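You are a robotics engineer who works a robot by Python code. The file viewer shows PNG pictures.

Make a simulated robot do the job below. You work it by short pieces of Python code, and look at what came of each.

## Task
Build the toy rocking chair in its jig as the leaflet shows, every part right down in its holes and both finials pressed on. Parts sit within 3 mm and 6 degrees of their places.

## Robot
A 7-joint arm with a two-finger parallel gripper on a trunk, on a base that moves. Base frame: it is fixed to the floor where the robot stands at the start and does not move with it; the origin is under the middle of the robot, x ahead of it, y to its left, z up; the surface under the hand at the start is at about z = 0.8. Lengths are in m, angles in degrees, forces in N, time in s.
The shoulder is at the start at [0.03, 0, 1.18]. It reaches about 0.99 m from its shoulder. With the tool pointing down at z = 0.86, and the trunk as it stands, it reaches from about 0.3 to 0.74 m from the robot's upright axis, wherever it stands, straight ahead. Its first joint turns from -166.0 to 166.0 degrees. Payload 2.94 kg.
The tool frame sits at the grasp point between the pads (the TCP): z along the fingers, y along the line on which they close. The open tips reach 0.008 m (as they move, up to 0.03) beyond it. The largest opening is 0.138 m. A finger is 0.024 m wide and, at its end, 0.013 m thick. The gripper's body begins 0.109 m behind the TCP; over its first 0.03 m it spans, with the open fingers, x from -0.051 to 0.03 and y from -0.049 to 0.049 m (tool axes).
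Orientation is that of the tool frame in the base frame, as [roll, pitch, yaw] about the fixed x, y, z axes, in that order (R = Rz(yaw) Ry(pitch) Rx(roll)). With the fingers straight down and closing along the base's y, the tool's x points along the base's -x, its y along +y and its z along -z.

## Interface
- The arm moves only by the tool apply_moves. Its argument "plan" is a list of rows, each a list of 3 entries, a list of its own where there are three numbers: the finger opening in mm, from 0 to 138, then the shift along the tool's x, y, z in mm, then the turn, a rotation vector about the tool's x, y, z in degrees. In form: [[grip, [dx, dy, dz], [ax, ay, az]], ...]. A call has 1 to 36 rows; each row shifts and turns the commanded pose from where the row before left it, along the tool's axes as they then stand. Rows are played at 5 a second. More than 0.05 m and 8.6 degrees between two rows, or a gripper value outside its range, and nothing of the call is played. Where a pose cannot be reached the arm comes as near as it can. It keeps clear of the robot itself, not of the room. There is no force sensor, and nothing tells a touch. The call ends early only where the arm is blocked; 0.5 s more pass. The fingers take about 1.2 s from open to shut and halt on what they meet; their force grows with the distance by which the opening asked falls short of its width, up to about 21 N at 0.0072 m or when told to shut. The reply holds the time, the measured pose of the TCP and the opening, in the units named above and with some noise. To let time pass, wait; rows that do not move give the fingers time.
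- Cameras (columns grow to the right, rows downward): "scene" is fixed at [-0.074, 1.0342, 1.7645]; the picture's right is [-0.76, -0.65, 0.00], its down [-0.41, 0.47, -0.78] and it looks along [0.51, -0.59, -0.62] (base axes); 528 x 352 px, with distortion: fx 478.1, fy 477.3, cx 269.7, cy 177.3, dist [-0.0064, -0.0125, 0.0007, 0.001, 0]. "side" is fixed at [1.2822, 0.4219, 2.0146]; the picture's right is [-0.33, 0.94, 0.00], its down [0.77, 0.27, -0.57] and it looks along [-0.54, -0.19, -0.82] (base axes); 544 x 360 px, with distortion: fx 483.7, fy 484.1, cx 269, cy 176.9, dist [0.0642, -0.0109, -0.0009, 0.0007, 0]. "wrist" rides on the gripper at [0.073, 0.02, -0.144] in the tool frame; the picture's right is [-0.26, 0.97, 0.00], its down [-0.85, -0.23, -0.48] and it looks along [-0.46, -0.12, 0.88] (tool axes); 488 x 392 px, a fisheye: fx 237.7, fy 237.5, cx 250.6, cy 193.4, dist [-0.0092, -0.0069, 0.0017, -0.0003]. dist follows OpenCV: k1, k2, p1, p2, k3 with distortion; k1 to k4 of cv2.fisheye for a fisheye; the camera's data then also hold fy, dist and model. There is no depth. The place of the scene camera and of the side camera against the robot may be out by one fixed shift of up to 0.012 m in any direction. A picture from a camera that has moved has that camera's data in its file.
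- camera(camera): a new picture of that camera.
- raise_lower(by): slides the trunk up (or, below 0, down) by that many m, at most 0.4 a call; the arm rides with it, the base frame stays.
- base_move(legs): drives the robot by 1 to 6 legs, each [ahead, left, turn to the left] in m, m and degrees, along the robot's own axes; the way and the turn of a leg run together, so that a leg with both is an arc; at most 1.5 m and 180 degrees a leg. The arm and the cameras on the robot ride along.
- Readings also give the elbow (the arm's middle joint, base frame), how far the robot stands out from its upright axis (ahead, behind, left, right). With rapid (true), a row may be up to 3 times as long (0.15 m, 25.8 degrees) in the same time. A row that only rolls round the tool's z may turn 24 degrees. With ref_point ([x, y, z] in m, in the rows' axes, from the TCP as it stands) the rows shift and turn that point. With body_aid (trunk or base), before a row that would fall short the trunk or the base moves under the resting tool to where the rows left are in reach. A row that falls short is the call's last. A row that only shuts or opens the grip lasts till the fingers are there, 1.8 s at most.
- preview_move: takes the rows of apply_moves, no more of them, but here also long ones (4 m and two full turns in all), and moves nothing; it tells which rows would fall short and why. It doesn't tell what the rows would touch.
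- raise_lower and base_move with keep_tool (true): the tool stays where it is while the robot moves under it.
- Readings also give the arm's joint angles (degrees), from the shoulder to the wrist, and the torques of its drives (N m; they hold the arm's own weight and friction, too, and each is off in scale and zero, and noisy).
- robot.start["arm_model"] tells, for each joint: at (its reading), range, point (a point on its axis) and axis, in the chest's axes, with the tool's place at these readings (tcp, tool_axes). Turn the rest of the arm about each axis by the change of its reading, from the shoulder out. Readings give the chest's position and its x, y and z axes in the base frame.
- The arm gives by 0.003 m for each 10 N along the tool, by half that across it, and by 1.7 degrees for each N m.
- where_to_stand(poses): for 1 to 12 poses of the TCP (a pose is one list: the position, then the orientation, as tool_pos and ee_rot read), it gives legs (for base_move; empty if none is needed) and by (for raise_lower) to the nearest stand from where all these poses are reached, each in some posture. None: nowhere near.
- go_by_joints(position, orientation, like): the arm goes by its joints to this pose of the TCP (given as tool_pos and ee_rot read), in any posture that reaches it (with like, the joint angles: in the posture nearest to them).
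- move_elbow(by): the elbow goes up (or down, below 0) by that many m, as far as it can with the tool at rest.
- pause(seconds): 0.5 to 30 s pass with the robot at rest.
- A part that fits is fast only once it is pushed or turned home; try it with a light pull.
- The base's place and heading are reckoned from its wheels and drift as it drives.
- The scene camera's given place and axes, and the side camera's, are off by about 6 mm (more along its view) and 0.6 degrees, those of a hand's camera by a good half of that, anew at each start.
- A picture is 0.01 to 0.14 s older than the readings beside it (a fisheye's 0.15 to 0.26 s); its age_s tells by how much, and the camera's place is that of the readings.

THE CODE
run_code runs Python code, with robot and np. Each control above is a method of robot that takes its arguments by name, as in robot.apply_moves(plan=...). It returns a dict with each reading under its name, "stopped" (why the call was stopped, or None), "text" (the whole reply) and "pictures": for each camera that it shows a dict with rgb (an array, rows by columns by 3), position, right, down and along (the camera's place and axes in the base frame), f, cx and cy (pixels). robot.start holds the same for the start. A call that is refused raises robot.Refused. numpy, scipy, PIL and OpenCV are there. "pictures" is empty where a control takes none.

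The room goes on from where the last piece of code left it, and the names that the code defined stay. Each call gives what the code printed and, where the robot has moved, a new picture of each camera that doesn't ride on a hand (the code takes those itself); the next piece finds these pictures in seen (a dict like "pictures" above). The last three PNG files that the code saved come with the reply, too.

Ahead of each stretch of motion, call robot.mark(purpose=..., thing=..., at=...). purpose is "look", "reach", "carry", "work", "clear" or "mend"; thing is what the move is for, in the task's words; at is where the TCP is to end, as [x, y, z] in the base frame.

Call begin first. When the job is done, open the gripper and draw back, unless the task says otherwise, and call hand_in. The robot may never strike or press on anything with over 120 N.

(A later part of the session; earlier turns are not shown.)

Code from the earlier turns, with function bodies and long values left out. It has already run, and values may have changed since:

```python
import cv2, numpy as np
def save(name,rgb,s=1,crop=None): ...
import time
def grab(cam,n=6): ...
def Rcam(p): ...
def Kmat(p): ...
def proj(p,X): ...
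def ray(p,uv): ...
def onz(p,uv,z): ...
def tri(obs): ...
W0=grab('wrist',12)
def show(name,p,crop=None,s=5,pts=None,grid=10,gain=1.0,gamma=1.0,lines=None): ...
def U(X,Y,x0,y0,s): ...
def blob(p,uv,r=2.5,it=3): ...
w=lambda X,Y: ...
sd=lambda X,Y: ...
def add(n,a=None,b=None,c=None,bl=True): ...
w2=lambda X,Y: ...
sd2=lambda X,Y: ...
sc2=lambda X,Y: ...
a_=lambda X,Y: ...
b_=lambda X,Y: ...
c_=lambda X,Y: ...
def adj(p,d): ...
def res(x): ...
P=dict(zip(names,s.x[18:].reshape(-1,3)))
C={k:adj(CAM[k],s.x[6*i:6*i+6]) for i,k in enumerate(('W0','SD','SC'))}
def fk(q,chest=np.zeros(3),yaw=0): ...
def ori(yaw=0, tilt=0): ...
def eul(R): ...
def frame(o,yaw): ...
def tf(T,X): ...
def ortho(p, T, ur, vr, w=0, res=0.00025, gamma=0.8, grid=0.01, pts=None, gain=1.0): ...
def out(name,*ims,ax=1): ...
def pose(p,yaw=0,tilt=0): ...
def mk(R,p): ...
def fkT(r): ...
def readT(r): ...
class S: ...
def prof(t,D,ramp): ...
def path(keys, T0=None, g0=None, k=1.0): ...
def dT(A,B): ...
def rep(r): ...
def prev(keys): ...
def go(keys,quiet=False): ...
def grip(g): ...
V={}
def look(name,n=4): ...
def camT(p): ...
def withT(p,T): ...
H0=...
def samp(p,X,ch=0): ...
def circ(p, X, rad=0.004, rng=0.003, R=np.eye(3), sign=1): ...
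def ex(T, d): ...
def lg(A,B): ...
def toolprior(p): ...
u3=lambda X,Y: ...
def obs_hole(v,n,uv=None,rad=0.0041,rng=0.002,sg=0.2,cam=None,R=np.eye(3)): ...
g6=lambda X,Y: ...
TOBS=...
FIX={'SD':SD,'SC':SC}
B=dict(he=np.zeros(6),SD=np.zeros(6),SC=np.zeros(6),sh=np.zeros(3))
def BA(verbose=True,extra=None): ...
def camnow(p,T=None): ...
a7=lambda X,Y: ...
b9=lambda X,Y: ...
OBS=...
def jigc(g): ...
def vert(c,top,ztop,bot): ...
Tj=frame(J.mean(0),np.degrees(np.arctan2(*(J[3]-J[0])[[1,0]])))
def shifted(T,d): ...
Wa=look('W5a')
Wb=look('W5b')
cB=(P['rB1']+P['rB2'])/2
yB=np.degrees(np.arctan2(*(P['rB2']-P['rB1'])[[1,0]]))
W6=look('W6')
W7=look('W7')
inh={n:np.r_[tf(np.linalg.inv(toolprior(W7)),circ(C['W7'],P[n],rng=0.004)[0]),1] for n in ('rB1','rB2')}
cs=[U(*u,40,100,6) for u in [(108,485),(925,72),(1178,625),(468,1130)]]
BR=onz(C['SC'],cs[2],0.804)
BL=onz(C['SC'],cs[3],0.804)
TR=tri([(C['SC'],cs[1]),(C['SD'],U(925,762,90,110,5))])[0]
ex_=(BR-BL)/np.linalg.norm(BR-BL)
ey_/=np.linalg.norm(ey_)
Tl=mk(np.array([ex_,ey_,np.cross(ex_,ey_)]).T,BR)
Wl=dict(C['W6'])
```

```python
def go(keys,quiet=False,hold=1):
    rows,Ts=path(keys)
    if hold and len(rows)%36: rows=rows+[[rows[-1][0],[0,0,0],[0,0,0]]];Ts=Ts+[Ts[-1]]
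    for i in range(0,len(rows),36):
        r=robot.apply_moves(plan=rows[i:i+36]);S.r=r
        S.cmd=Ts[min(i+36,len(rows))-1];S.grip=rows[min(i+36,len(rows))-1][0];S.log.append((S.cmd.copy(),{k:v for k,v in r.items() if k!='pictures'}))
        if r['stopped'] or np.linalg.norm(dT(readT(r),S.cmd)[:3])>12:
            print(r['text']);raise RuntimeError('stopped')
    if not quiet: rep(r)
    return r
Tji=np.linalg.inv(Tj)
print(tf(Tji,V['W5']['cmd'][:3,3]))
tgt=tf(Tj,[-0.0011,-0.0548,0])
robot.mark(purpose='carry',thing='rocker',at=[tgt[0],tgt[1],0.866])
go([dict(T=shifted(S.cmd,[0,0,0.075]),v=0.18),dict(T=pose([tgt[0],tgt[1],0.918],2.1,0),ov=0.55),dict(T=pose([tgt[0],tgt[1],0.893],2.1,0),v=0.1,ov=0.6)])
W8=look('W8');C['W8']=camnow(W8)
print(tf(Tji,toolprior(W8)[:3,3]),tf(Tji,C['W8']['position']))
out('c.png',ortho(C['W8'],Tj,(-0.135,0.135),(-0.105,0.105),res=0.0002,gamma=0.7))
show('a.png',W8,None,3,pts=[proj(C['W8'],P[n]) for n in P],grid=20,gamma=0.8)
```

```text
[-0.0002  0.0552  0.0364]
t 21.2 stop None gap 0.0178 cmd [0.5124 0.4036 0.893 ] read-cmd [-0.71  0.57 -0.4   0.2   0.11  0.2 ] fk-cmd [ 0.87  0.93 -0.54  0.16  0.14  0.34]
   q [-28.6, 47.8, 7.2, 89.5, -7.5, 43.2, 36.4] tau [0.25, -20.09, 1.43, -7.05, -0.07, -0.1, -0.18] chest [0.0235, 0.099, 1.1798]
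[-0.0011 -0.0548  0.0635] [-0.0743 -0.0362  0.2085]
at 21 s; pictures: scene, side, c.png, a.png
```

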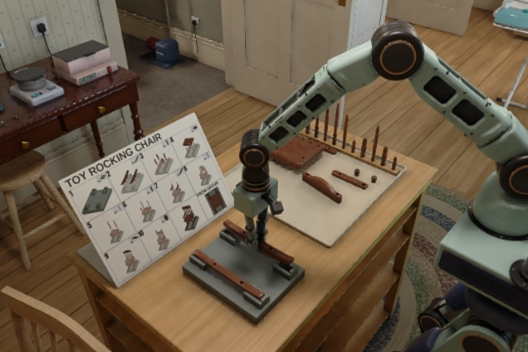

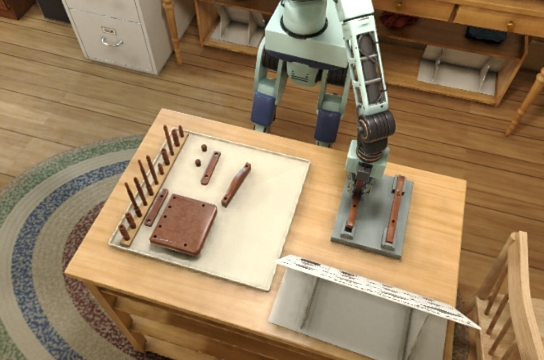

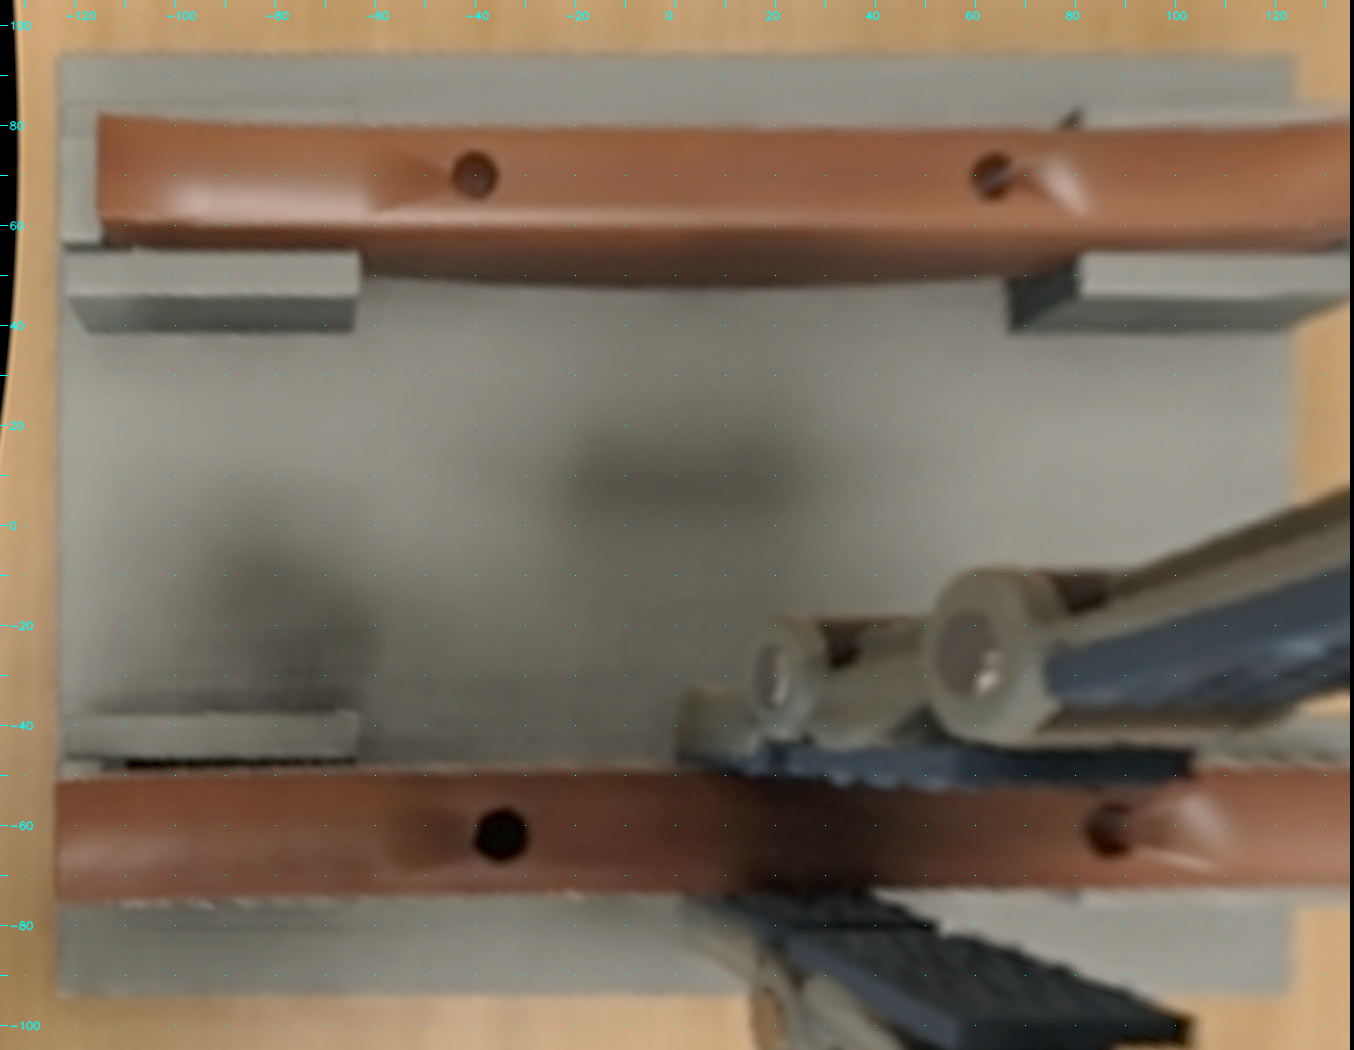

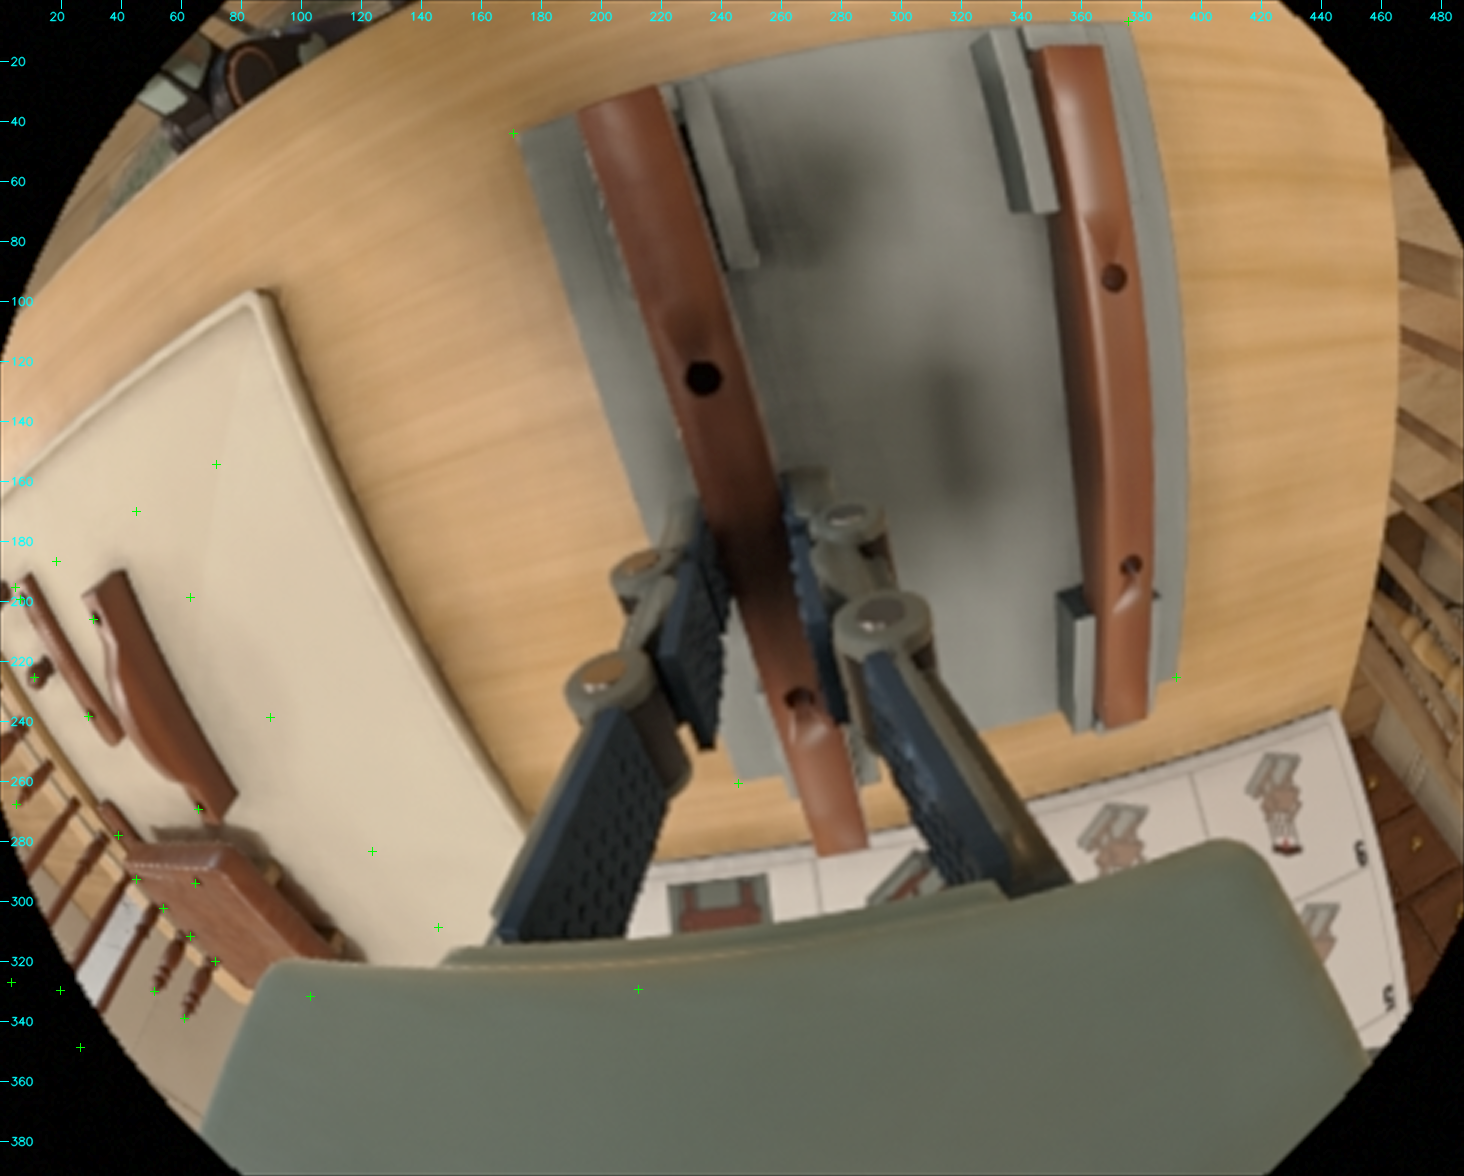

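```python
tgt=tf(Tj,[-0.0005,-0.0546,0])
go([dict(T=pose([tgt[0],tgt[1],0.8640],1.85,0),v=0.035,ramp=0.4)])
W9=look('W9');C['W9']=camnow(W9)
out('c.png',ortho(C['W9'],Tj,(-0.135,0.135),(-0.105,0.105),w=0.026,res=0.0002,gamma=0.7))
sc=grab('scene',3);show('b.png',sc,(170,205,315,330),8,gamma=0.7)
```

```text
t 22.9 stop None gap 0.0178 cmd [0.513  0.4039 0.864 ] read-cmd [ 0.69 -0.65  1.1  -0.    0.1   0.05] fk-cmd [0.73 0.   2.28 0.   0.15 0.09]
   q [-29.0, 50.8, 6.6, 88.9, -7.7, 40.9, 37.0] tau [-0.35, -17.86, 1.04, -6.62, -0.07, -0.54, -0.14] chest [0.023, 0.0987, 1.1798]
at 23 s; pictures: scene, side, c.png, b.png
```

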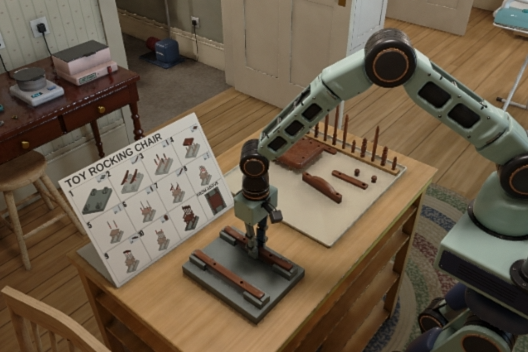

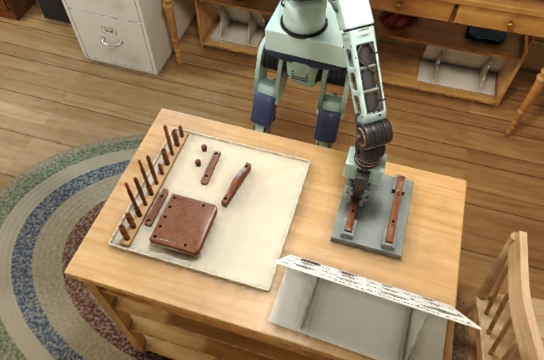

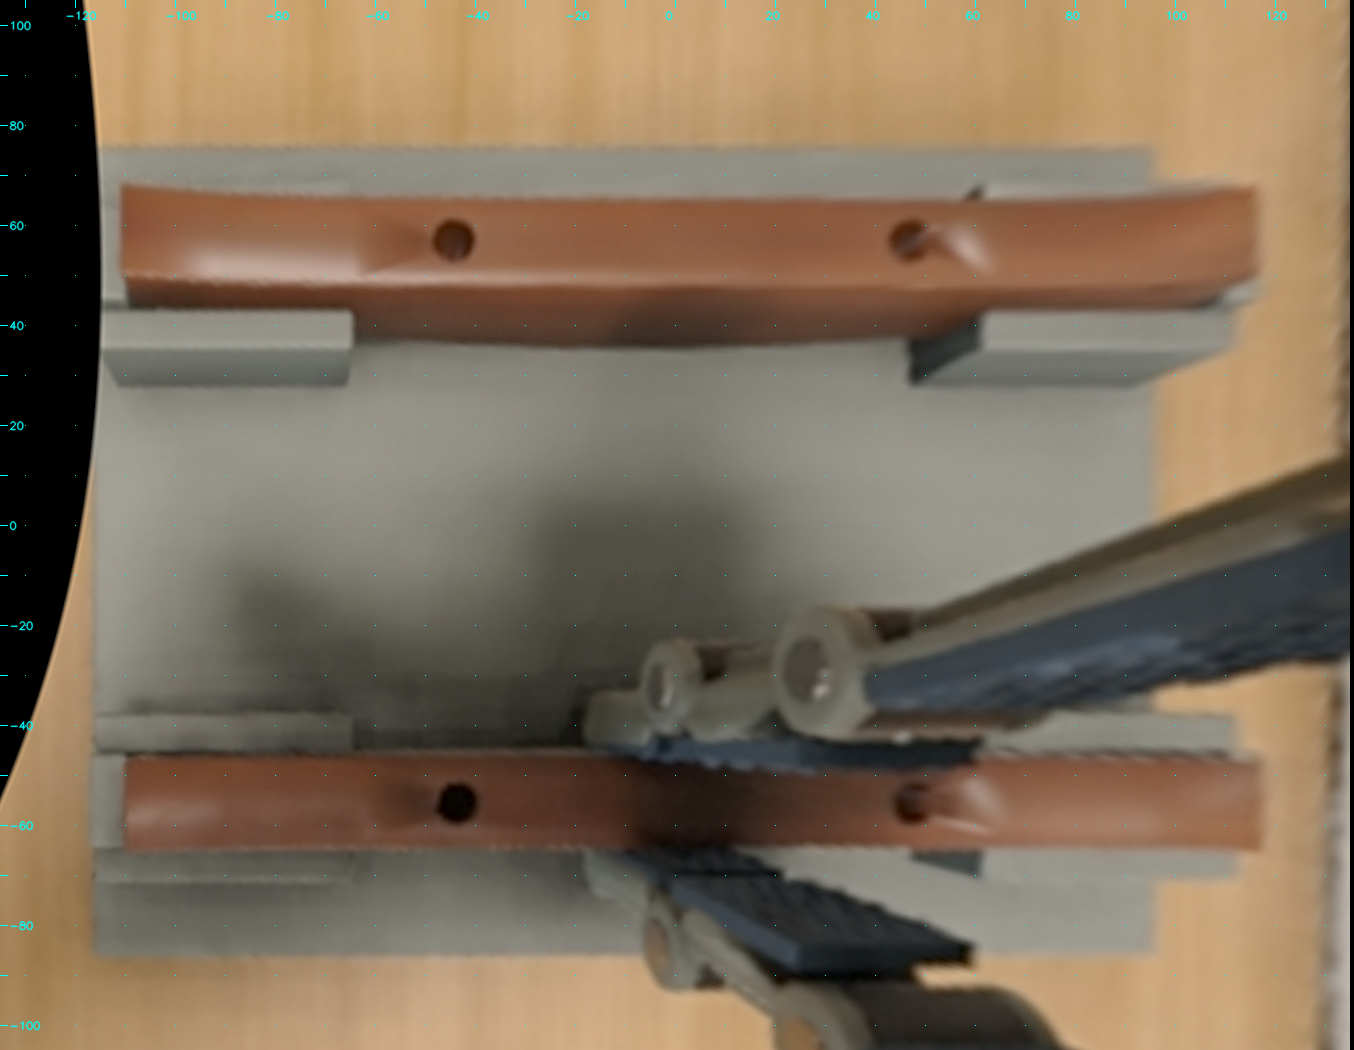

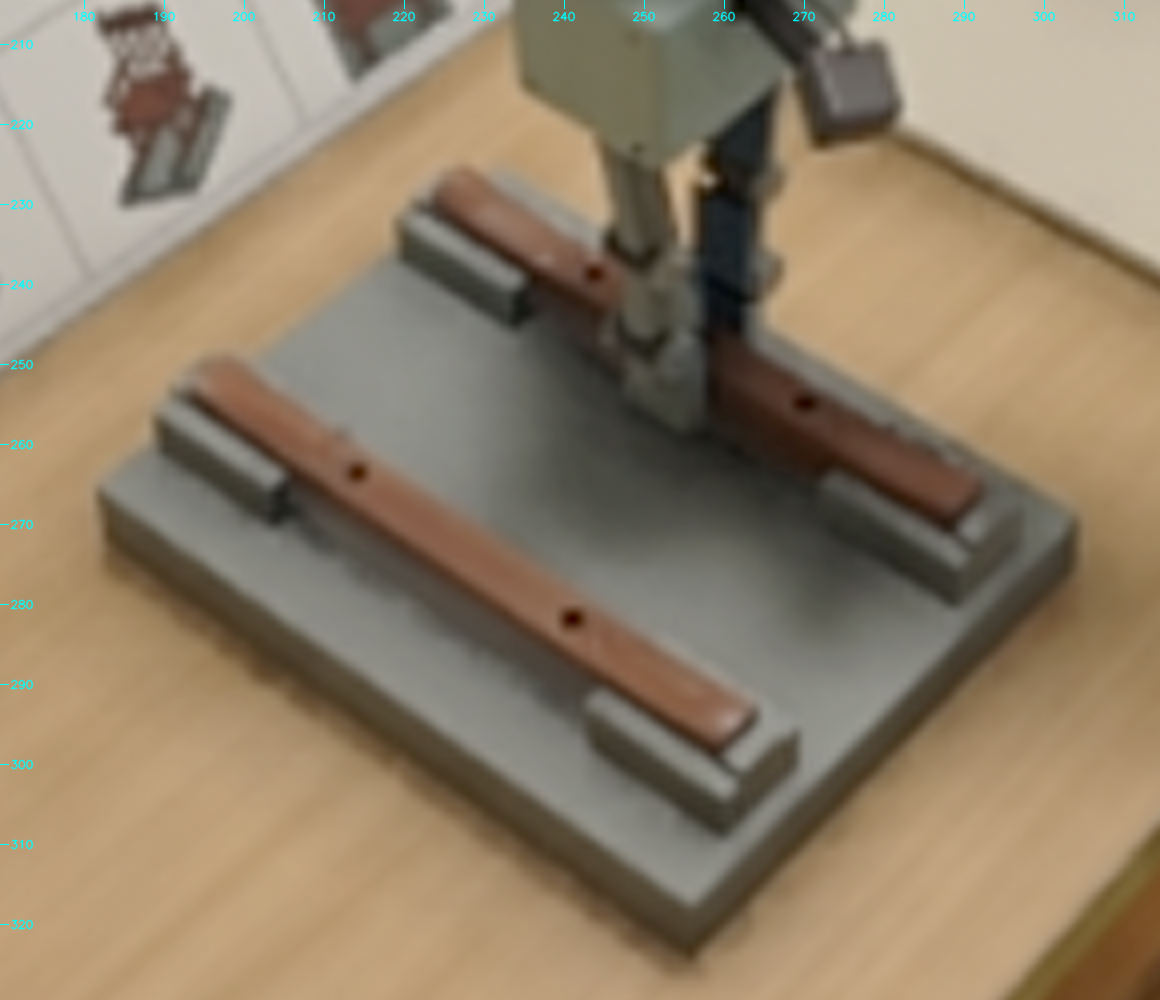

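```python
robot.mark(purpose='clear',thing='rocker',at=list(S.cmd[:3,3]+[0,0,0.08]))
grip(34)
W10=look('W10');C['W10']=camnow(W10)
SC2=grab('scene',6);SD2=grab('side',6)
for n,(u,v) in dict(hNL=(-45,55),hFL=(45,55),hNR=(-45,-55),hFR=(45,-55)).items():
    P[n]=tf(Tj,[u/1000,v/1000,0.027])
    for vw in (['W5b','W8','W9','W10'] if 'L' in n else ['W10']): print(n,vw,obs_hole(vw,n,rng=0.003,sg=0.2))
    for k,p in (('SC',SC2),('SD',SD2)):
        if 'L' in n or (k=='SC'):
            u0=proj(C[k],P[n]);u1=blob(p,u0,2.2);print(n,k,u1-u0);OBS.append((k,n,u1,0.2))
show('a.png',W10,None,3,pts=[proj(C['W10'],P[n]) for n in P],grid=20,gamma=0.8)
show('b.png',W9,(0,170,130,360),7,pts=[proj(C['W9'],P[n]) for n in P],gamma=0.7)
```

```text
t 23.6 stop None gap 0.0341 cmd [0.513  0.4039 0.864 ] read-cmd [-0.91 -0.85 -0.6  -0.    0.1   0.05] fk-cmd [ 1.62 -0.38 -0.01  0.02  0.07  0.03]
   q [-29.0, 51.0, 6.5, 88.9, -7.7, 40.6, 37.0] tau [-0.03, -19.75, 1.2, -6.8, -0.1, -0.18, -0.16] chest [0.0233, 0.0989, 1.1797]
hNL W5b (array([233.1984, 124.6338]), np.float32(6.141001))
hNL W8 (array([370.8096,  92.2756]), np.float32(6.616141))
hNL W9 (array([387.8765,  93.4738]), np.float32(6.6861873))
hNL W10 (array([389.9359,  93.7266]), np.float32(6.5832253))
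hNL SC [-0.2003 -0.5423]
hNL SD [ 0.4208 -0.3377]
hFL W5b (array([265.6047, 234.0044]), np.float32(5.163977))
hFL W8 (array([376.5335, 188.153 ]), np.float32(6.0309734))
hFL W9 (array([390.7491, 200.6828]), np.float32(5.5324535))
hFL W10 (array([392.3137, 202.5156]), np.float32(5.6051426))
hFL SC [-0.109  -0.6716]
hFL SD [ 0.6139 -0.5224]
hNR W10 (array([233.6064, 126.2366]), np.float32(5.571102))
hNR SC [-0.1382 -0.7704]
hFR W10 (array([265.9005, 234.6918]), np.float32(4.6708207))
hFR SC [ 1.7146 -0.3662]
at 24 s; pictures: scene, side, a.png, b.png
```

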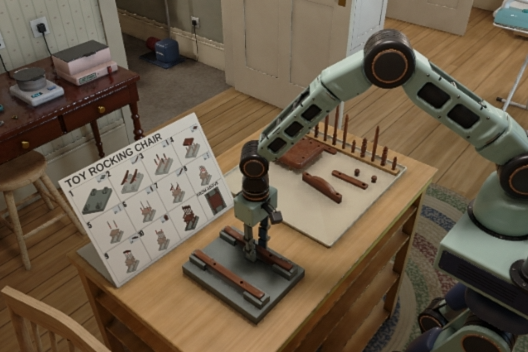

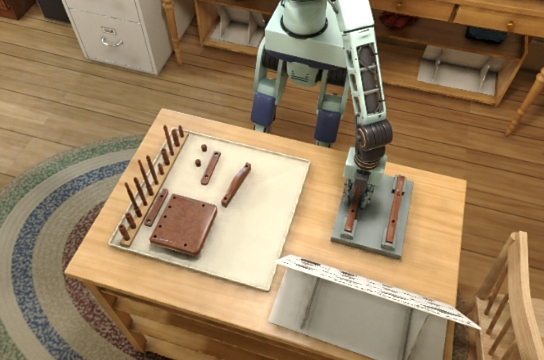

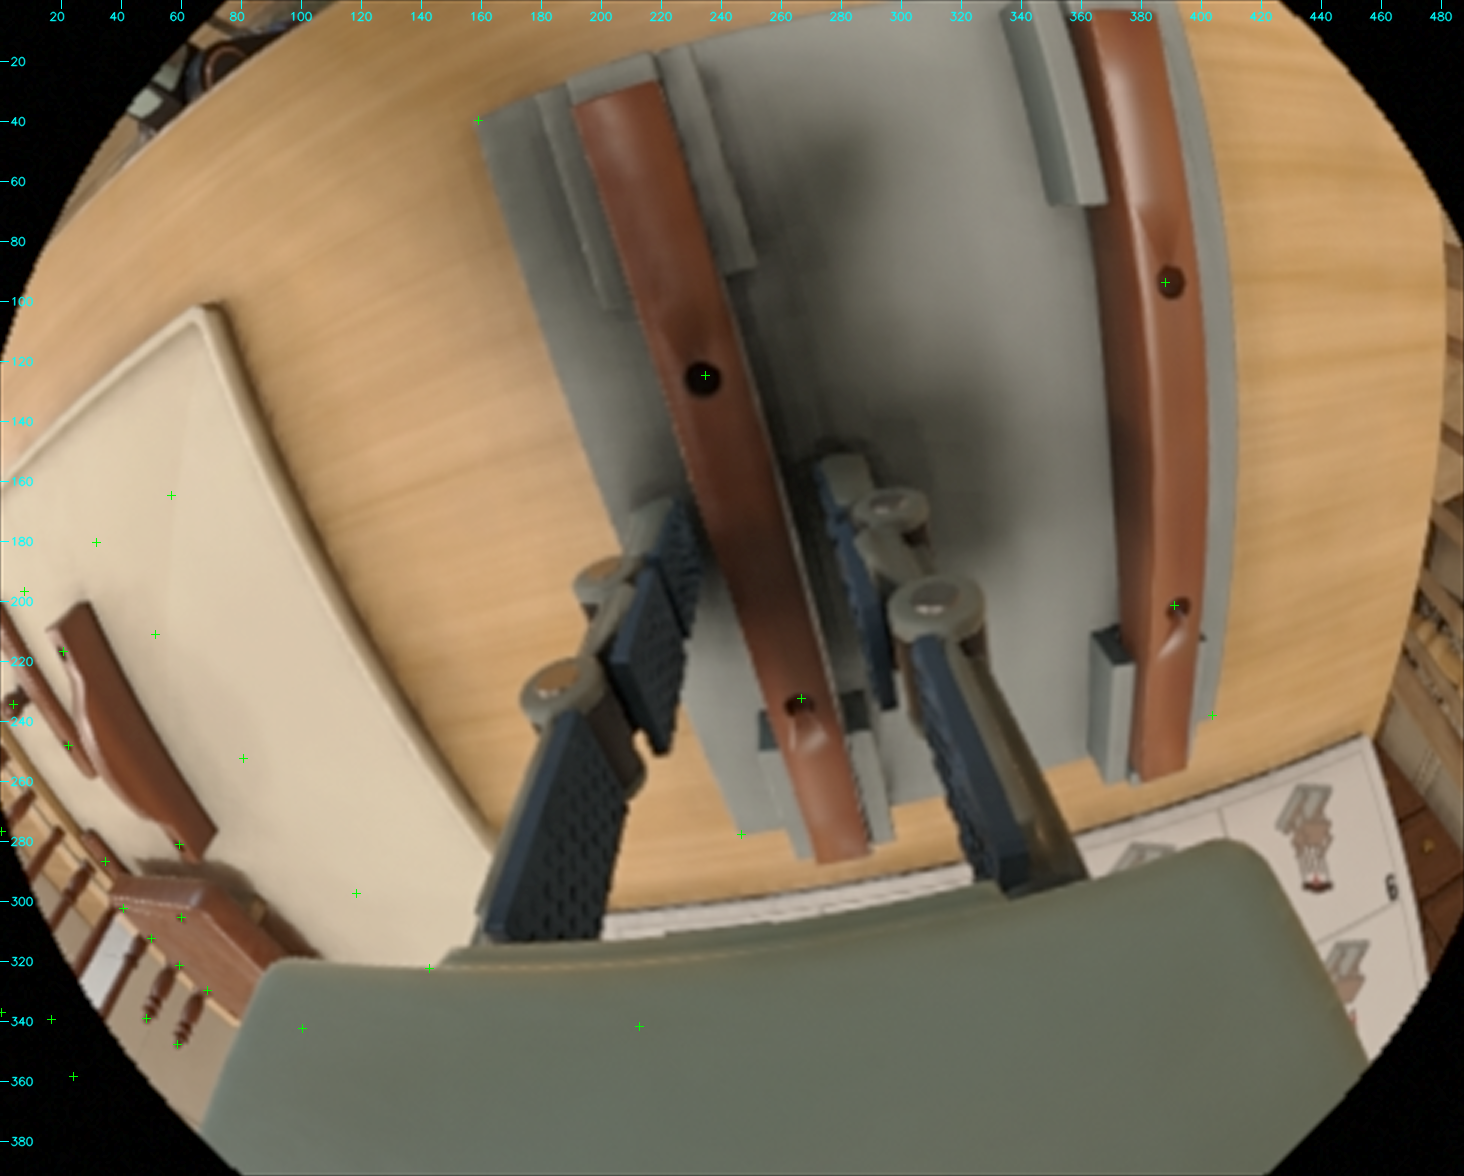

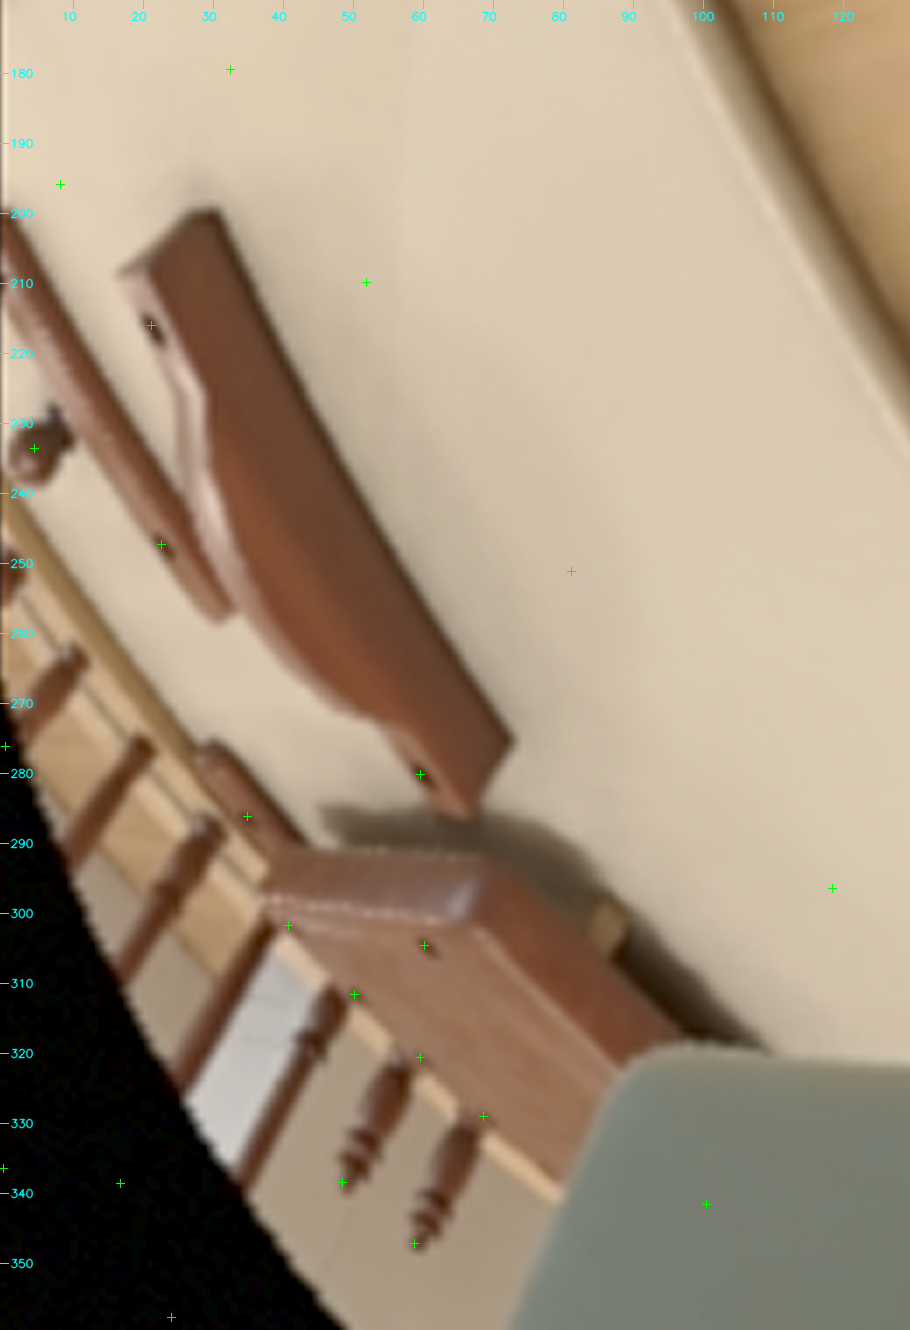

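```python
OBS[:]=[o for o in OBS if not(o[0]=='SC' and o[1]=='hFR')]
OBS+=[('W8','j_nr',u3(517,134),0.5),('W8','j_nl',u3(1129,23),0.5),('W8','j_fl',u3(1175,678),0.6),('W10','j_nr',u3(476,119),0.5),('W10','j_fr',u3(741,834),0.6),('W10','j_fl',u3(1211,719),0.6),('W5','j_nr',u3(199,286),0.5),('W5','j_nl',u3(778,26),0.5)]
OBS[:]=[o for o in OBS if o[0]!='W5']
import inspect
def BA(verbose=True,extra=None,intr=False):
    vs=[v for v in V if any(o[0]==v for o in OBS)];ns=sorted({o[1] for o in OBS});tv=sorted({o[0] for o in TOBS})
    idx={};n=0
    for k,m in [('he',6),('SD',6),('SC',6),('sh',3),('in',4)]+[(('v',v),6) for v in vs]+[(('p',q),3) for q in ns]+[(('e',v),1) for v in tv]:
        idx[k]=slice(n,n+m);n+=m
    x0=np.zeros(n)
    for k,s_ in idx.items():
        x0[s_]=B[k] if k in B else 0
        if k[0]=='p': x0[s_]=P[k[1]]
    pri={v:toolprior(V[v]) for v in vs}
    by={}
    for v,q,u,sg in OBS: by.setdefault(v,[]).append((q,u,sg))
    by={v:(np.array([np.arange(n)[idx[('p',q)]] for q,_,_ in L]),np.array([u for _,u,_ in L]),np.array([s_ for _,_,s_ in L])[:,None]) for v,L in by.items()}
    def wi(p,x):
        a=x[idx['in']];p['f']=237.7*(1+a[0]);p['fy']=237.5*(1+a[1]);p['cx']=250.6+a[2]*238;p['cy']=193.4+a[3]*238;return p
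    def cam(x,v):
        if v in FIX: return withT(FIX[v],ex(camT(FIX[v]),x[idx[v]])),None
        T=ex(pri[v],x[idx[('v',v)]])
        if v=='W0': s_=x[idx['sh']];T=frame([s_[0],s_[1],0],np.degrees(s_[2]))@T
        return wi(withT(V[v],T@ex(H0,x[idx['he']])),x),T
    ar=np.arange(n);blocks=[]
    for v,(I,u,sg) in by.items():
        dep=np.r_[np.unique(I),ar[idx[v]]] if v in FIX else np.r_[np.unique(I),ar[idx['he']],ar[idx['in']],ar[idx[('v',v)]],ar[idx['sh']] if v=='W0' else []].astype(int)
        blocks.append((lambda x,v=v,I=I,u=u,sg=sg:((proj(cam(x,v)[0],x[I])-u)/sg).ravel(),dep))
    def ft(x):
        ch=wi(withT(W0,ex(H0,x[idx['he']])),x)
        return np.r_[np.concatenate([(proj(ch,[xx,s_*V[v]['gap']/2,x[idx[('e',v)]][0]])-u)/0.8 for v,u,(xx,s_) in TOBS]),(x[idx[('e','W0')]]-0.008)/0.0015]
    blocks.append((ft,np.concatenate([ar[idx['he']],ar[idx['in']]]+[ar[idx[('e',v)]] for v in tv])))
    sig=np.full(n,np.inf);sig[idx['he']]=np.r_[[0.0025]*3,[np.radians(0.3)]*3];sig[idx['sh']]=[0.003,0.003,0.004];sig[idx['in']]=0.004 if intr else 1e-5
    for k in FIX: sig[idx[k]]=np.r_[[0.007]*3,[np.radians(0.5)]*3]
    for v in vs: sig[idx[('v',v)]]=np.r_[[0.0008]*3,[np.radians(0.13)]*3]
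    if extra: blocks.append((lambda x:extra(lambda q:x[idx[('p',q)]]),np.concatenate([ar[idx[('p',q)]] for q in ns])))
    x=x0.copy()
    for it in range(8):
        A=np.diag(1/sig**2+1e-2);b=-x/sig**2;cost=0
        for f,dep in blocks:
            r0=f(x);Jm=np.zeros((len(r0),len(dep)))
            for j,d in enumerate(dep):
                x[d]+=1e-6;Jm[:,j]=(f(x)-r0)/1e-6;x[d]-=1e-6
            wt=1/np.sqrt(1+(r0/1.5)**2);cost+=(wt*r0**2).sum()
            A[np.ix_(dep,dep)]+=Jm.T@(Jm*wt[:,None]);b[dep]-=Jm.T@(wt*r0)
        dx=np.linalg.solve(A,b);x+=dx
        if np.abs(dx).max()<2e-5: break
    for k,s_ in idx.items():
        if k[0]=='p': P[k[1]]=x[s_].copy()
        else: B[k]=x[s_].copy()
    S.H=ex(H0,B['he'])
    for v in by:
        C[v],T=cam(x,v)
        if T is not None: V[v]['T']=T
    if verbose:
        sc_=[1000]*3+[57.3]*3;sd_=np.sqrt(np.diag(np.linalg.inv(A)))
        print('cost',round(cost,1),'prior',round(((x/sig)**2).sum(),1),'nobs',2*len(OBS),'he',np.round(B['he']*sc_,2),'+-',np.round(sd_[:6]*sc_,2),'in',np.round(B['in']*238,2),np.round(sd_[idx['in']]*238,2))
        print('SD',np.round(B['SD']*sc_,2),'SC',np.round(B['SC']*sc_,2),'e',{v:round(B[('e',v)][0]*1000,1) for v in tv})
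        for v in vs[-verbose:] if verbose is not True else vs: print(v,'dev',np.round(B[('v',v)]*sc_,2),'T-cmd',np.round(dT(V[v]['T'],V[v]['cmd']),2))
        for v,q,u,sg in OBS:
            e=proj(C[v],P[q])-u
            if np.linalg.norm(e)>3*sg: print('  off',v,q,np.round(e,2))
def cons(g):
    r=list(jigc(g))
    z=[g(k)[2] for k in ('hNL','hFL','hNR','hFR')]
    r+=[(z[0]-z[2])/0.0002,(z[1]-z[3])/0.0002,(z[0]-z[1])/0.0004,(np.linalg.norm(g('hNL')-g('hFL'))-np.linalg.norm(g('hNR')-g('hFR')))/0.0001]
    zs=np.array([g(k)[2] for k in ('s1','s2','s3','s4','s6','s7')]);r+=list((zs-zs.mean())/0.0002)
    r+=[(g('rail1')[2]-g('rail2')[2])/0.0002]
    return np.array(r)
t=time.time();BA(extra=cons,intr=True);print(time.time()-t)
def dims():
    d=lambda a,b:round(1000*np.linalg.norm(P[a]-P[b]),2)
    print('dims',d('hNL','hFL'),d('hNL','hNR'),d('hFL','hFR'),d('rA1','rA2'),d('rB1','rB2'),d('rail1','rail2'),d('s1','s4'),d('s1','s6'),d('s6','s7'),d('j_nr','j_nl'),d('j_nr','j_fr'))
dims();BA(extra=cons);dims()
for n in P: print(n,P[n])
```

```text
cost 65.7 prior 28.0 nobs 338 he [ 0.33 -0.71  0.61  0.18 -0.19 -0.26] +- [0.49 0.42 1.39 0.16 0.16 0.12] in [-0.07 -0.54  0.32 -0.06] [0.44 0.52 0.7  0.63]
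SD [-4.02 -6.74 -5.58  0.04 -0.32 -0.21] SC [ 0.68 -9.67 -6.19 -0.1  -0.03  0.27] e {'W0': np.float64(7.2), 'W2': np.float64(29.1)}
W1 dev [ 0.01 -0.23 -0.14  0.01  0.   -0.18] T-cmd [ 0.24 -0.13 -0.05  0.04 -0.08 -0.18]
W2 dev [ 0.58  0.24  0.18 -0.05 -0.03  0.38] T-cmd [ 0.32  0.03 -1.04 -0.08  0.18  0.23]
W0 dev [-0.    0.05 -0.12  0.01  0.04 -0.04] T-cmd [ 0.2   0.27  0.6  -0.03  0.01 -0.14]
W3 dev [ 0.12 -0.11  0.09 -0.01  0.02 -0.03] T-cmd [-0.21 -0.82 -0.62 -0.01 -0.15 -0.01]
W4 dev [ 0.06  0.46 -0.18  0.02 -0.01 -0.05] T-cmd [ 0.66  0.01  0.68  0.01 -0.14 -0.14]
W5b dev [ 0.25  0.31 -0.88 -0.    0.03  0.  ] T-cmd [ 0.47  0.41 -0.61 -0.02 -0.17 -0.09]
W6 dev [-0.78 -1.    0.33 -0.05  0.03 -0.07] T-cmd [-0.02 -2.18  0.46 -0.2   0.05  0.13]
W8 dev [-0.27 -0.06  0.92  0.   -0.01  0.02] T-cmd [-0.28 -0.02  0.6   0.17  0.1   0.25]
W9 dev [-0.19  0.04  0.48  0.03 -0.02  0.02] T-cmd [ 0.46 -0.58  2.3   0.05  0.08  0.08]
W10 dev [ 0.26  0.5  -0.55 -0.04 -0.02  0.  ] T-cmd [ 0.53 -0.47 -0.59 -0.03  0.07  0.06]
  off W1 rB2 [-0.74  0.29]
0.26062798500061035
dims 89.89 110.75 110.68 90.32 89.28 128.13 95.38 87.51 128.06 188.97 248.86
cost 67.9 prior 27.0 nobs 338 he [ 0.58 -0.7   0.55  0.26 -0.23 -0.25] +- [0.44 0.39 1.36 0.09 0.1  0.11] in [ 0. -0.  0. -0.] [0. 0. 0. 0.]
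SD [-4.15 -6.13 -5.81  0.03 -0.32 -0.17] SC [  1.11 -10.16  -6.03  -0.09   0.01   0.29] e {'W0': np.float64(7.2), 'W2': np.float64(29.1)}
W1 dev [-0.15 -0.19 -0.09  0.01  0.   -0.17] T-cmd [ 0.08 -0.09 -0.01  0.03 -0.08 -0.16]
W2 dev [ 0.69  0.35  0.12 -0.05 -0.01  0.36] T-cmd [ 0.44  0.14 -1.11 -0.08  0.19  0.21]
W0 dev [-0.02  0.05 -0.04  0.    0.03 -0.04] T-cmd [-0.03  0.29  0.67 -0.03 -0.01 -0.14]
W3 dev [ 0.11 -0.09  0.12 -0.01  0.04 -0.03] T-cmd [-0.23 -0.81 -0.6  -0.01 -0.14 -0.01]
W4 dev [ 0.    0.47 -0.16  0.03 -0.01 -0.04] T-cmd [ 0.6   0.01  0.71  0.02 -0.14 -0.13]
W5b dev [ 0.29  0.27 -0.89 -0.    0.03  0.  ] T-cmd [ 0.51  0.38 -0.63 -0.02 -0.16 -0.09]
W6 dev [-0.68 -1.02  0.25 -0.04  0.03 -0.07] T-cmd [ 0.07 -2.2   0.37 -0.18  0.05  0.13]
W8 dev [-0.3  -0.1   0.92  0.01 -0.01  0.02] T-cmd [-0.31 -0.05  0.6   0.18  0.1   0.25]
W9 dev [-0.18 -0.    0.49  0.03 -0.02  0.02] T-cmd [ 0.47 -0.62  2.31  0.05  0.08  0.08]
W10 dev [ 0.28  0.47 -0.56 -0.04 -0.02  0.  ] T-cmd [ 0.56 -0.5  -0.61 -0.03  0.07  0.06]
  off W0 rB2 [-0.58  0.35]
  off W1 rB2 [-0.85  0.32]
dims 89.75 110.74 110.68 90.31 89.22 127.98 95.35 87.55 127.98 188.94 248.46
rA1 [0.4601 0.0584 0.832 ]
rA2 [0.457  0.1487 0.8321]
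rB1 [0.5673 0.1659 0.8323]
rB2 [0.6562 0.1729 0.8329]
rail1 [0.4961 0.0673 0.8322]
rail2 [0.623  0.0506 0.8322]
a1s [ 0.5588 -0.0391  0.8152]
a2s [ 0.6668 -0.1329  0.8145]
s1 [ 0.6773 -0.0816  0.8481]
s2 [ 0.7088 -0.0802  0.8481]
s3 [ 0.7409 -0.0791  0.8481]
s4 [ 0.7726 -0.0781  0.8481]
s6 [0.6739 0.0059 0.8481]
s7 [0.8018 0.0104 0.8482]
a1b [ 0.4711 -0.0435  0.8155]
j_nr [0.3909 0.3599 0.828 ]
j_nl [0.3842 0.5487 0.828 ]
j_fl [0.6326 0.5574 0.828 ]
j_fr [0.6392 0.3686 0.8279]
tray_nr [ 0.4168 -0.2154  0.8101]
tray_fl [0.8339 0.2551 0.8092]
fin1 [ 0.4618 -0.0884  0.8177]
fin2 [ 0.5213 -0.0822  0.8179]
p0 [ 0.4424 -0.1729  0.8634]
p1 [ 0.4796 -0.1701  0.8868]
p2 [ 0.518  -0.1699  0.9493]
p3 [ 0.5558 -0.1684  0.8858]
p4 [ 0.5939 -0.1661  0.8638]
p5 [ 0.6323 -0.1656  0.9493]
p6 [ 0.6692 -0.1636  0.977 ]
p7 [ 0.7079 -0.1626  0.9493]
p8 [ 0.7457 -0.1609  0.9786]
p9 [ 0.7841 -0.1604  0.887 ]
p10 [ 0.8218 -0.1579  0.8879]
rAe1 [ 0.461  -0.005   0.8332]
rAe2 [0.4543 0.2135 0.8353]
rBe1 [0.5013 0.1605 0.8341]
rBe2 [0.7207 0.1775 0.834 ]
tab_nr [ 0.3415 -0.2922  0.798 ]
hNL [0.4643 0.5123 0.8569]
hFL [0.554  0.5153 0.857 ]
hNR [0.469  0.4016 0.8569]
hFR [0.5587 0.4047 0.857 ]
at 24 s; pictures: none, as the robot has not moved
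```

```python
E=0.0285
def gp(tip,yaw,tilt,e=E):
    R=ori(yaw,tilt);return mk(R,np.array(tip,float)-R[:,2]*e)
pe=np.array([P['p%d'%i] for i in range(11)]);cf=np.polyfit(np.arange(11),pe[:,:2],1);print(cf,np.round((pe[:,:2]-np.outer(np.arange(11),cf[0])-cf[1])*1000,1).T)
RK=[cf[1]+i*cf[0] for i in range(11)];yR=np.degrees(np.arctan2(cf[0][1],cf[0][0]));print(yR)
def pegpose(xy,ztip,yaw,tilt,cross=0.014):
    R=ori(yaw,tilt);h=R[:,2].copy();h[2]=0
    return gp(np.r_[xy,ztip]+h*cross,yaw,tilt)
Tg=pegpose(RK[1],0.843,yR,15)
robot.mark(purpose='reach',thing='leg',at=list(Tg[:3,3]))
go([dict(T=shifted(S.cmd,[0,0,0.07]),v=0.18),dict(T=shifted(Tg,[0,0,0.06]),g=36,ov=0.55)])
L=look('L1');C['L1']=camnow(L)
show('a.png',L,None,3,pts=[proj(C['L1'],P[n]) for n in P],grid=20,gamma=0.8)
```

```text
[[ 0.038   0.0014]
 [ 0.442  -0.1723]] [[ 0.4 -0.4  0.1 -0.2 -0.   0.4 -0.6  0.1 -0.1  0.3  0. ]
 [-0.6  0.8 -0.3 -0.2  0.6 -0.3  0.3 -0.1  0.2 -0.7  0.3]]
2.117074270751083
t 27.4 stop None gap 0.0354 cmd [ 0.4762 -0.1711  0.9305] read-cmd [-0.03 -0.54  0.27  0.1   0.    0.11] fk-cmd [ 0.88  0.78  0.51  0.11 -0.09  0.19]
   q [54.8, 34.5, 21.1, 113.4, -5.0, 22.5, -36.3] tau [-1.03, -15.79, 1.97, -6.55, -0.11, -0.49, -0.06] chest [0.0223, 0.0991, 1.1806]
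at 27 s; pictures: scene, side, a.png
```

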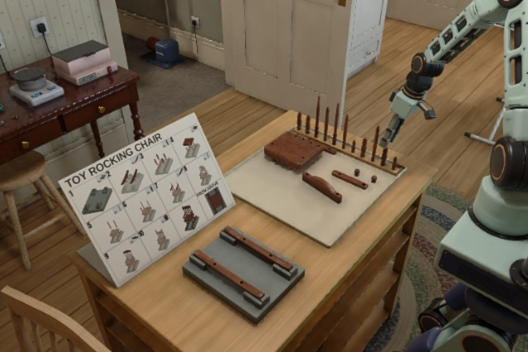

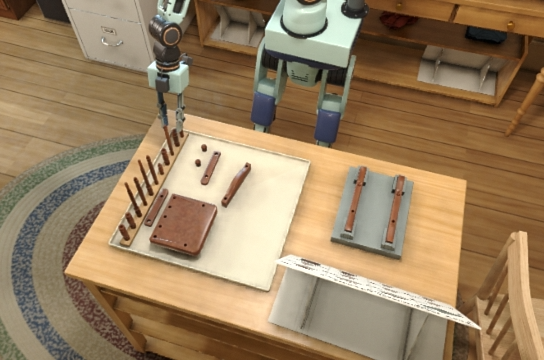

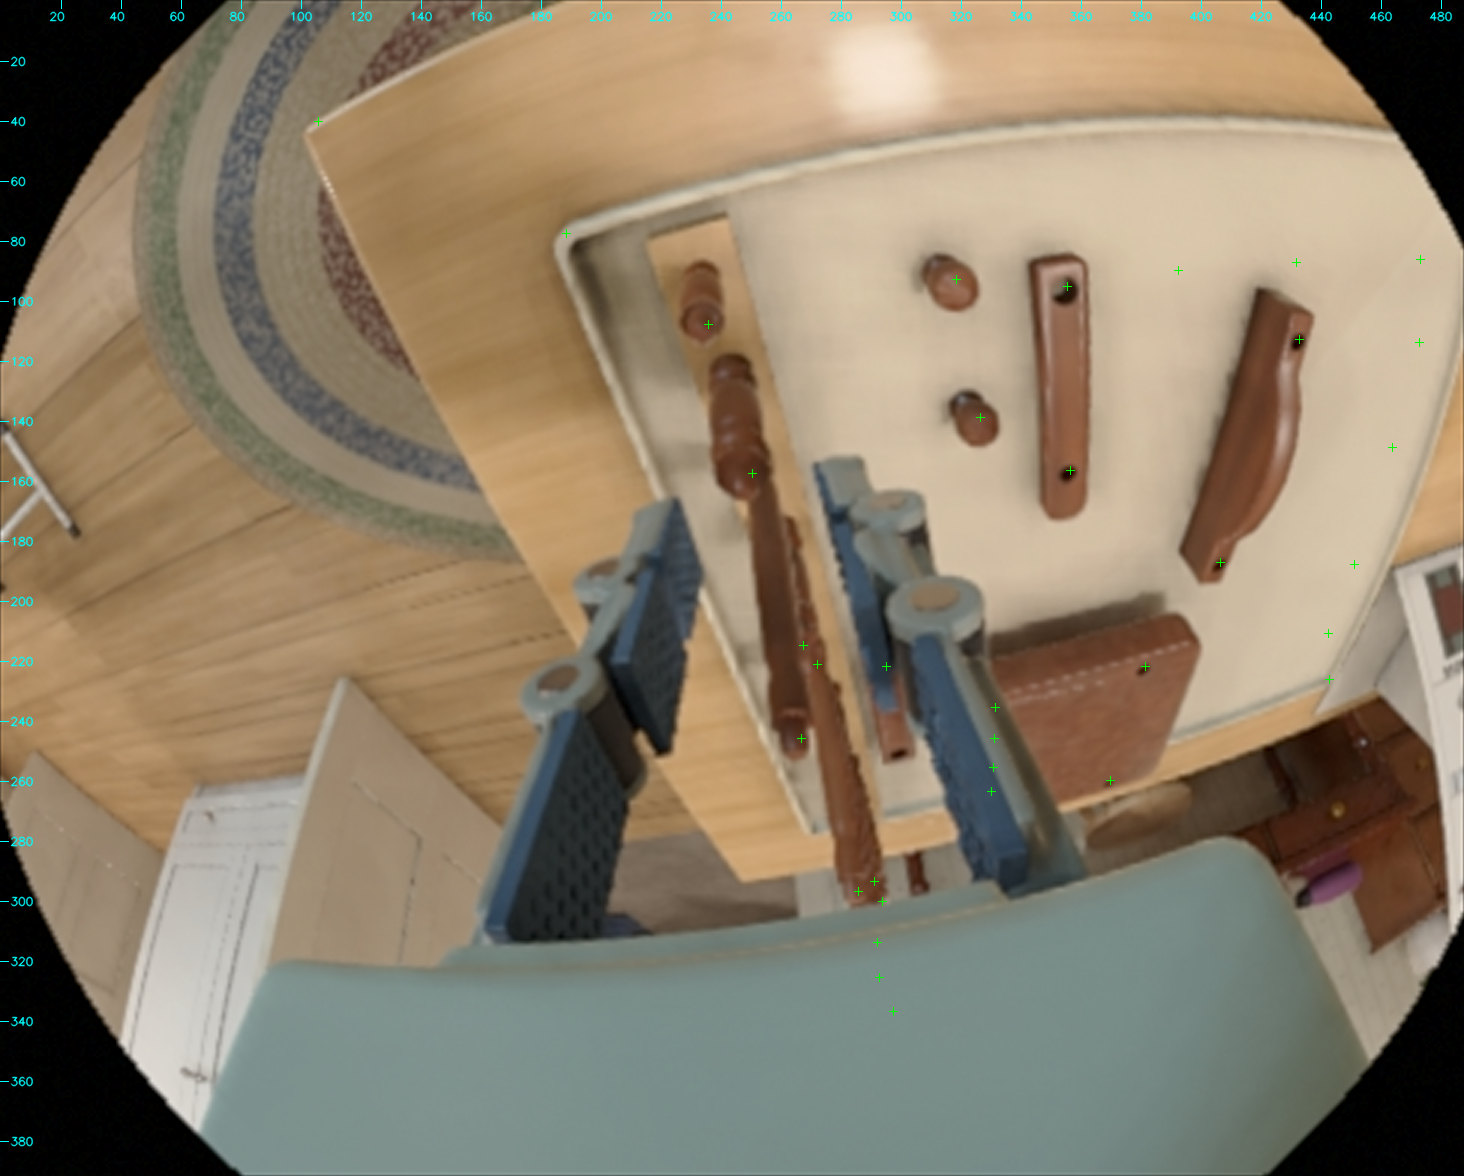

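```python
for n,rad in (('rail1',.0041),('rail2',.0041),('a1s',.0041),('s6',.0041),('a1b',0.0065)): print(n,obs_hole('L1',n,rad=rad,rng=0.003,sg=0.3 if n!='a1b' else 0.6)[0]-proj(C['L1'],P[n]))
BA(2,extra=cons)
def side(c,xy,zr,hw=0.016,res=0.00015,gamma=0.7,pts=None):
    d=c['position'][:2]-np.array(xy)[:2];d/=np.linalg.norm(d);n=np.r_[d,0];x=np.cross([0,0,1],n)
    T=mk(np.array([x,[0,0,1],n]).T,np.r_[np.array(xy)[:2],0]);return ortho(c,T,(-hw,hw),zr,res=res,gamma=gamma,grid=0.005,pts=pts)
out('a.png',side(C['L1'],RK[0],(0.8,0.9)),side(C['L1'],RK[1],(0.8,0.9)),side(C['W6'],RK[9],(0.8,0.9)),side(C['W2'],RK[9],(0.8,0.9)),side(C['W2'],RK[10],(0.8,0.9)),side(C['W1'],RK[1],(0.8,0.9)),side(C['SC'],RK[1],(0.8,0.9)),side(C['SD'],RK[1],(0.8,0.9)))
out('b.png',*[side(C[k],RK[i],(0.8,0.99),res=0.0002) for k,i in [('W6',6),('W6',7),('W6',8),('W2',7),('W2',8),('W1',2),('W1',6),('SC',8),('SC',7),('L1',2)]])
show('c.png',L,(200,65,290,180),10,gamma=0.7)
```

```text
rail1 [-0.4445  1.0699]
rail2 [-0.3898  1.2719]
a1s [-0.7744  1.1605]
s6 [-0.681   1.4009]
a1b [-1.2268  1.4793]
cost 70.0 prior 29.1 nobs 348 he [ 0.55 -0.7   0.18  0.26 -0.21 -0.3 ] +- [0.42 0.39 1.31 0.09 0.09 0.09] in [ 0. -0.  0. -0.] [0. 0. 0. 0.]
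SD [-3.46 -5.42 -4.57  0.03 -0.32 -0.12] SC [ 0.13 -9.99 -5.13 -0.09  0.    0.33] e {'W0': np.float64(7.0), 'W2': np.float64(28.9)}
W10 dev [ 0.29  0.46 -0.58 -0.04 -0.03  0.  ] T-cmd [ 0.56 -0.52 -0.62 -0.03  0.07  0.06]
L1 dev [-0.43  0.62 -0.5  -0.02  0.09  0.05] T-cmd [-0.41  0.48 -0.21  0.1   0.04  0.17]
  off W0 rB2 [-0.55  0.36]
  off W1 rB2 [-0.83  0.33]
at 27 s; pictures: a.png, b.png, c.png
```

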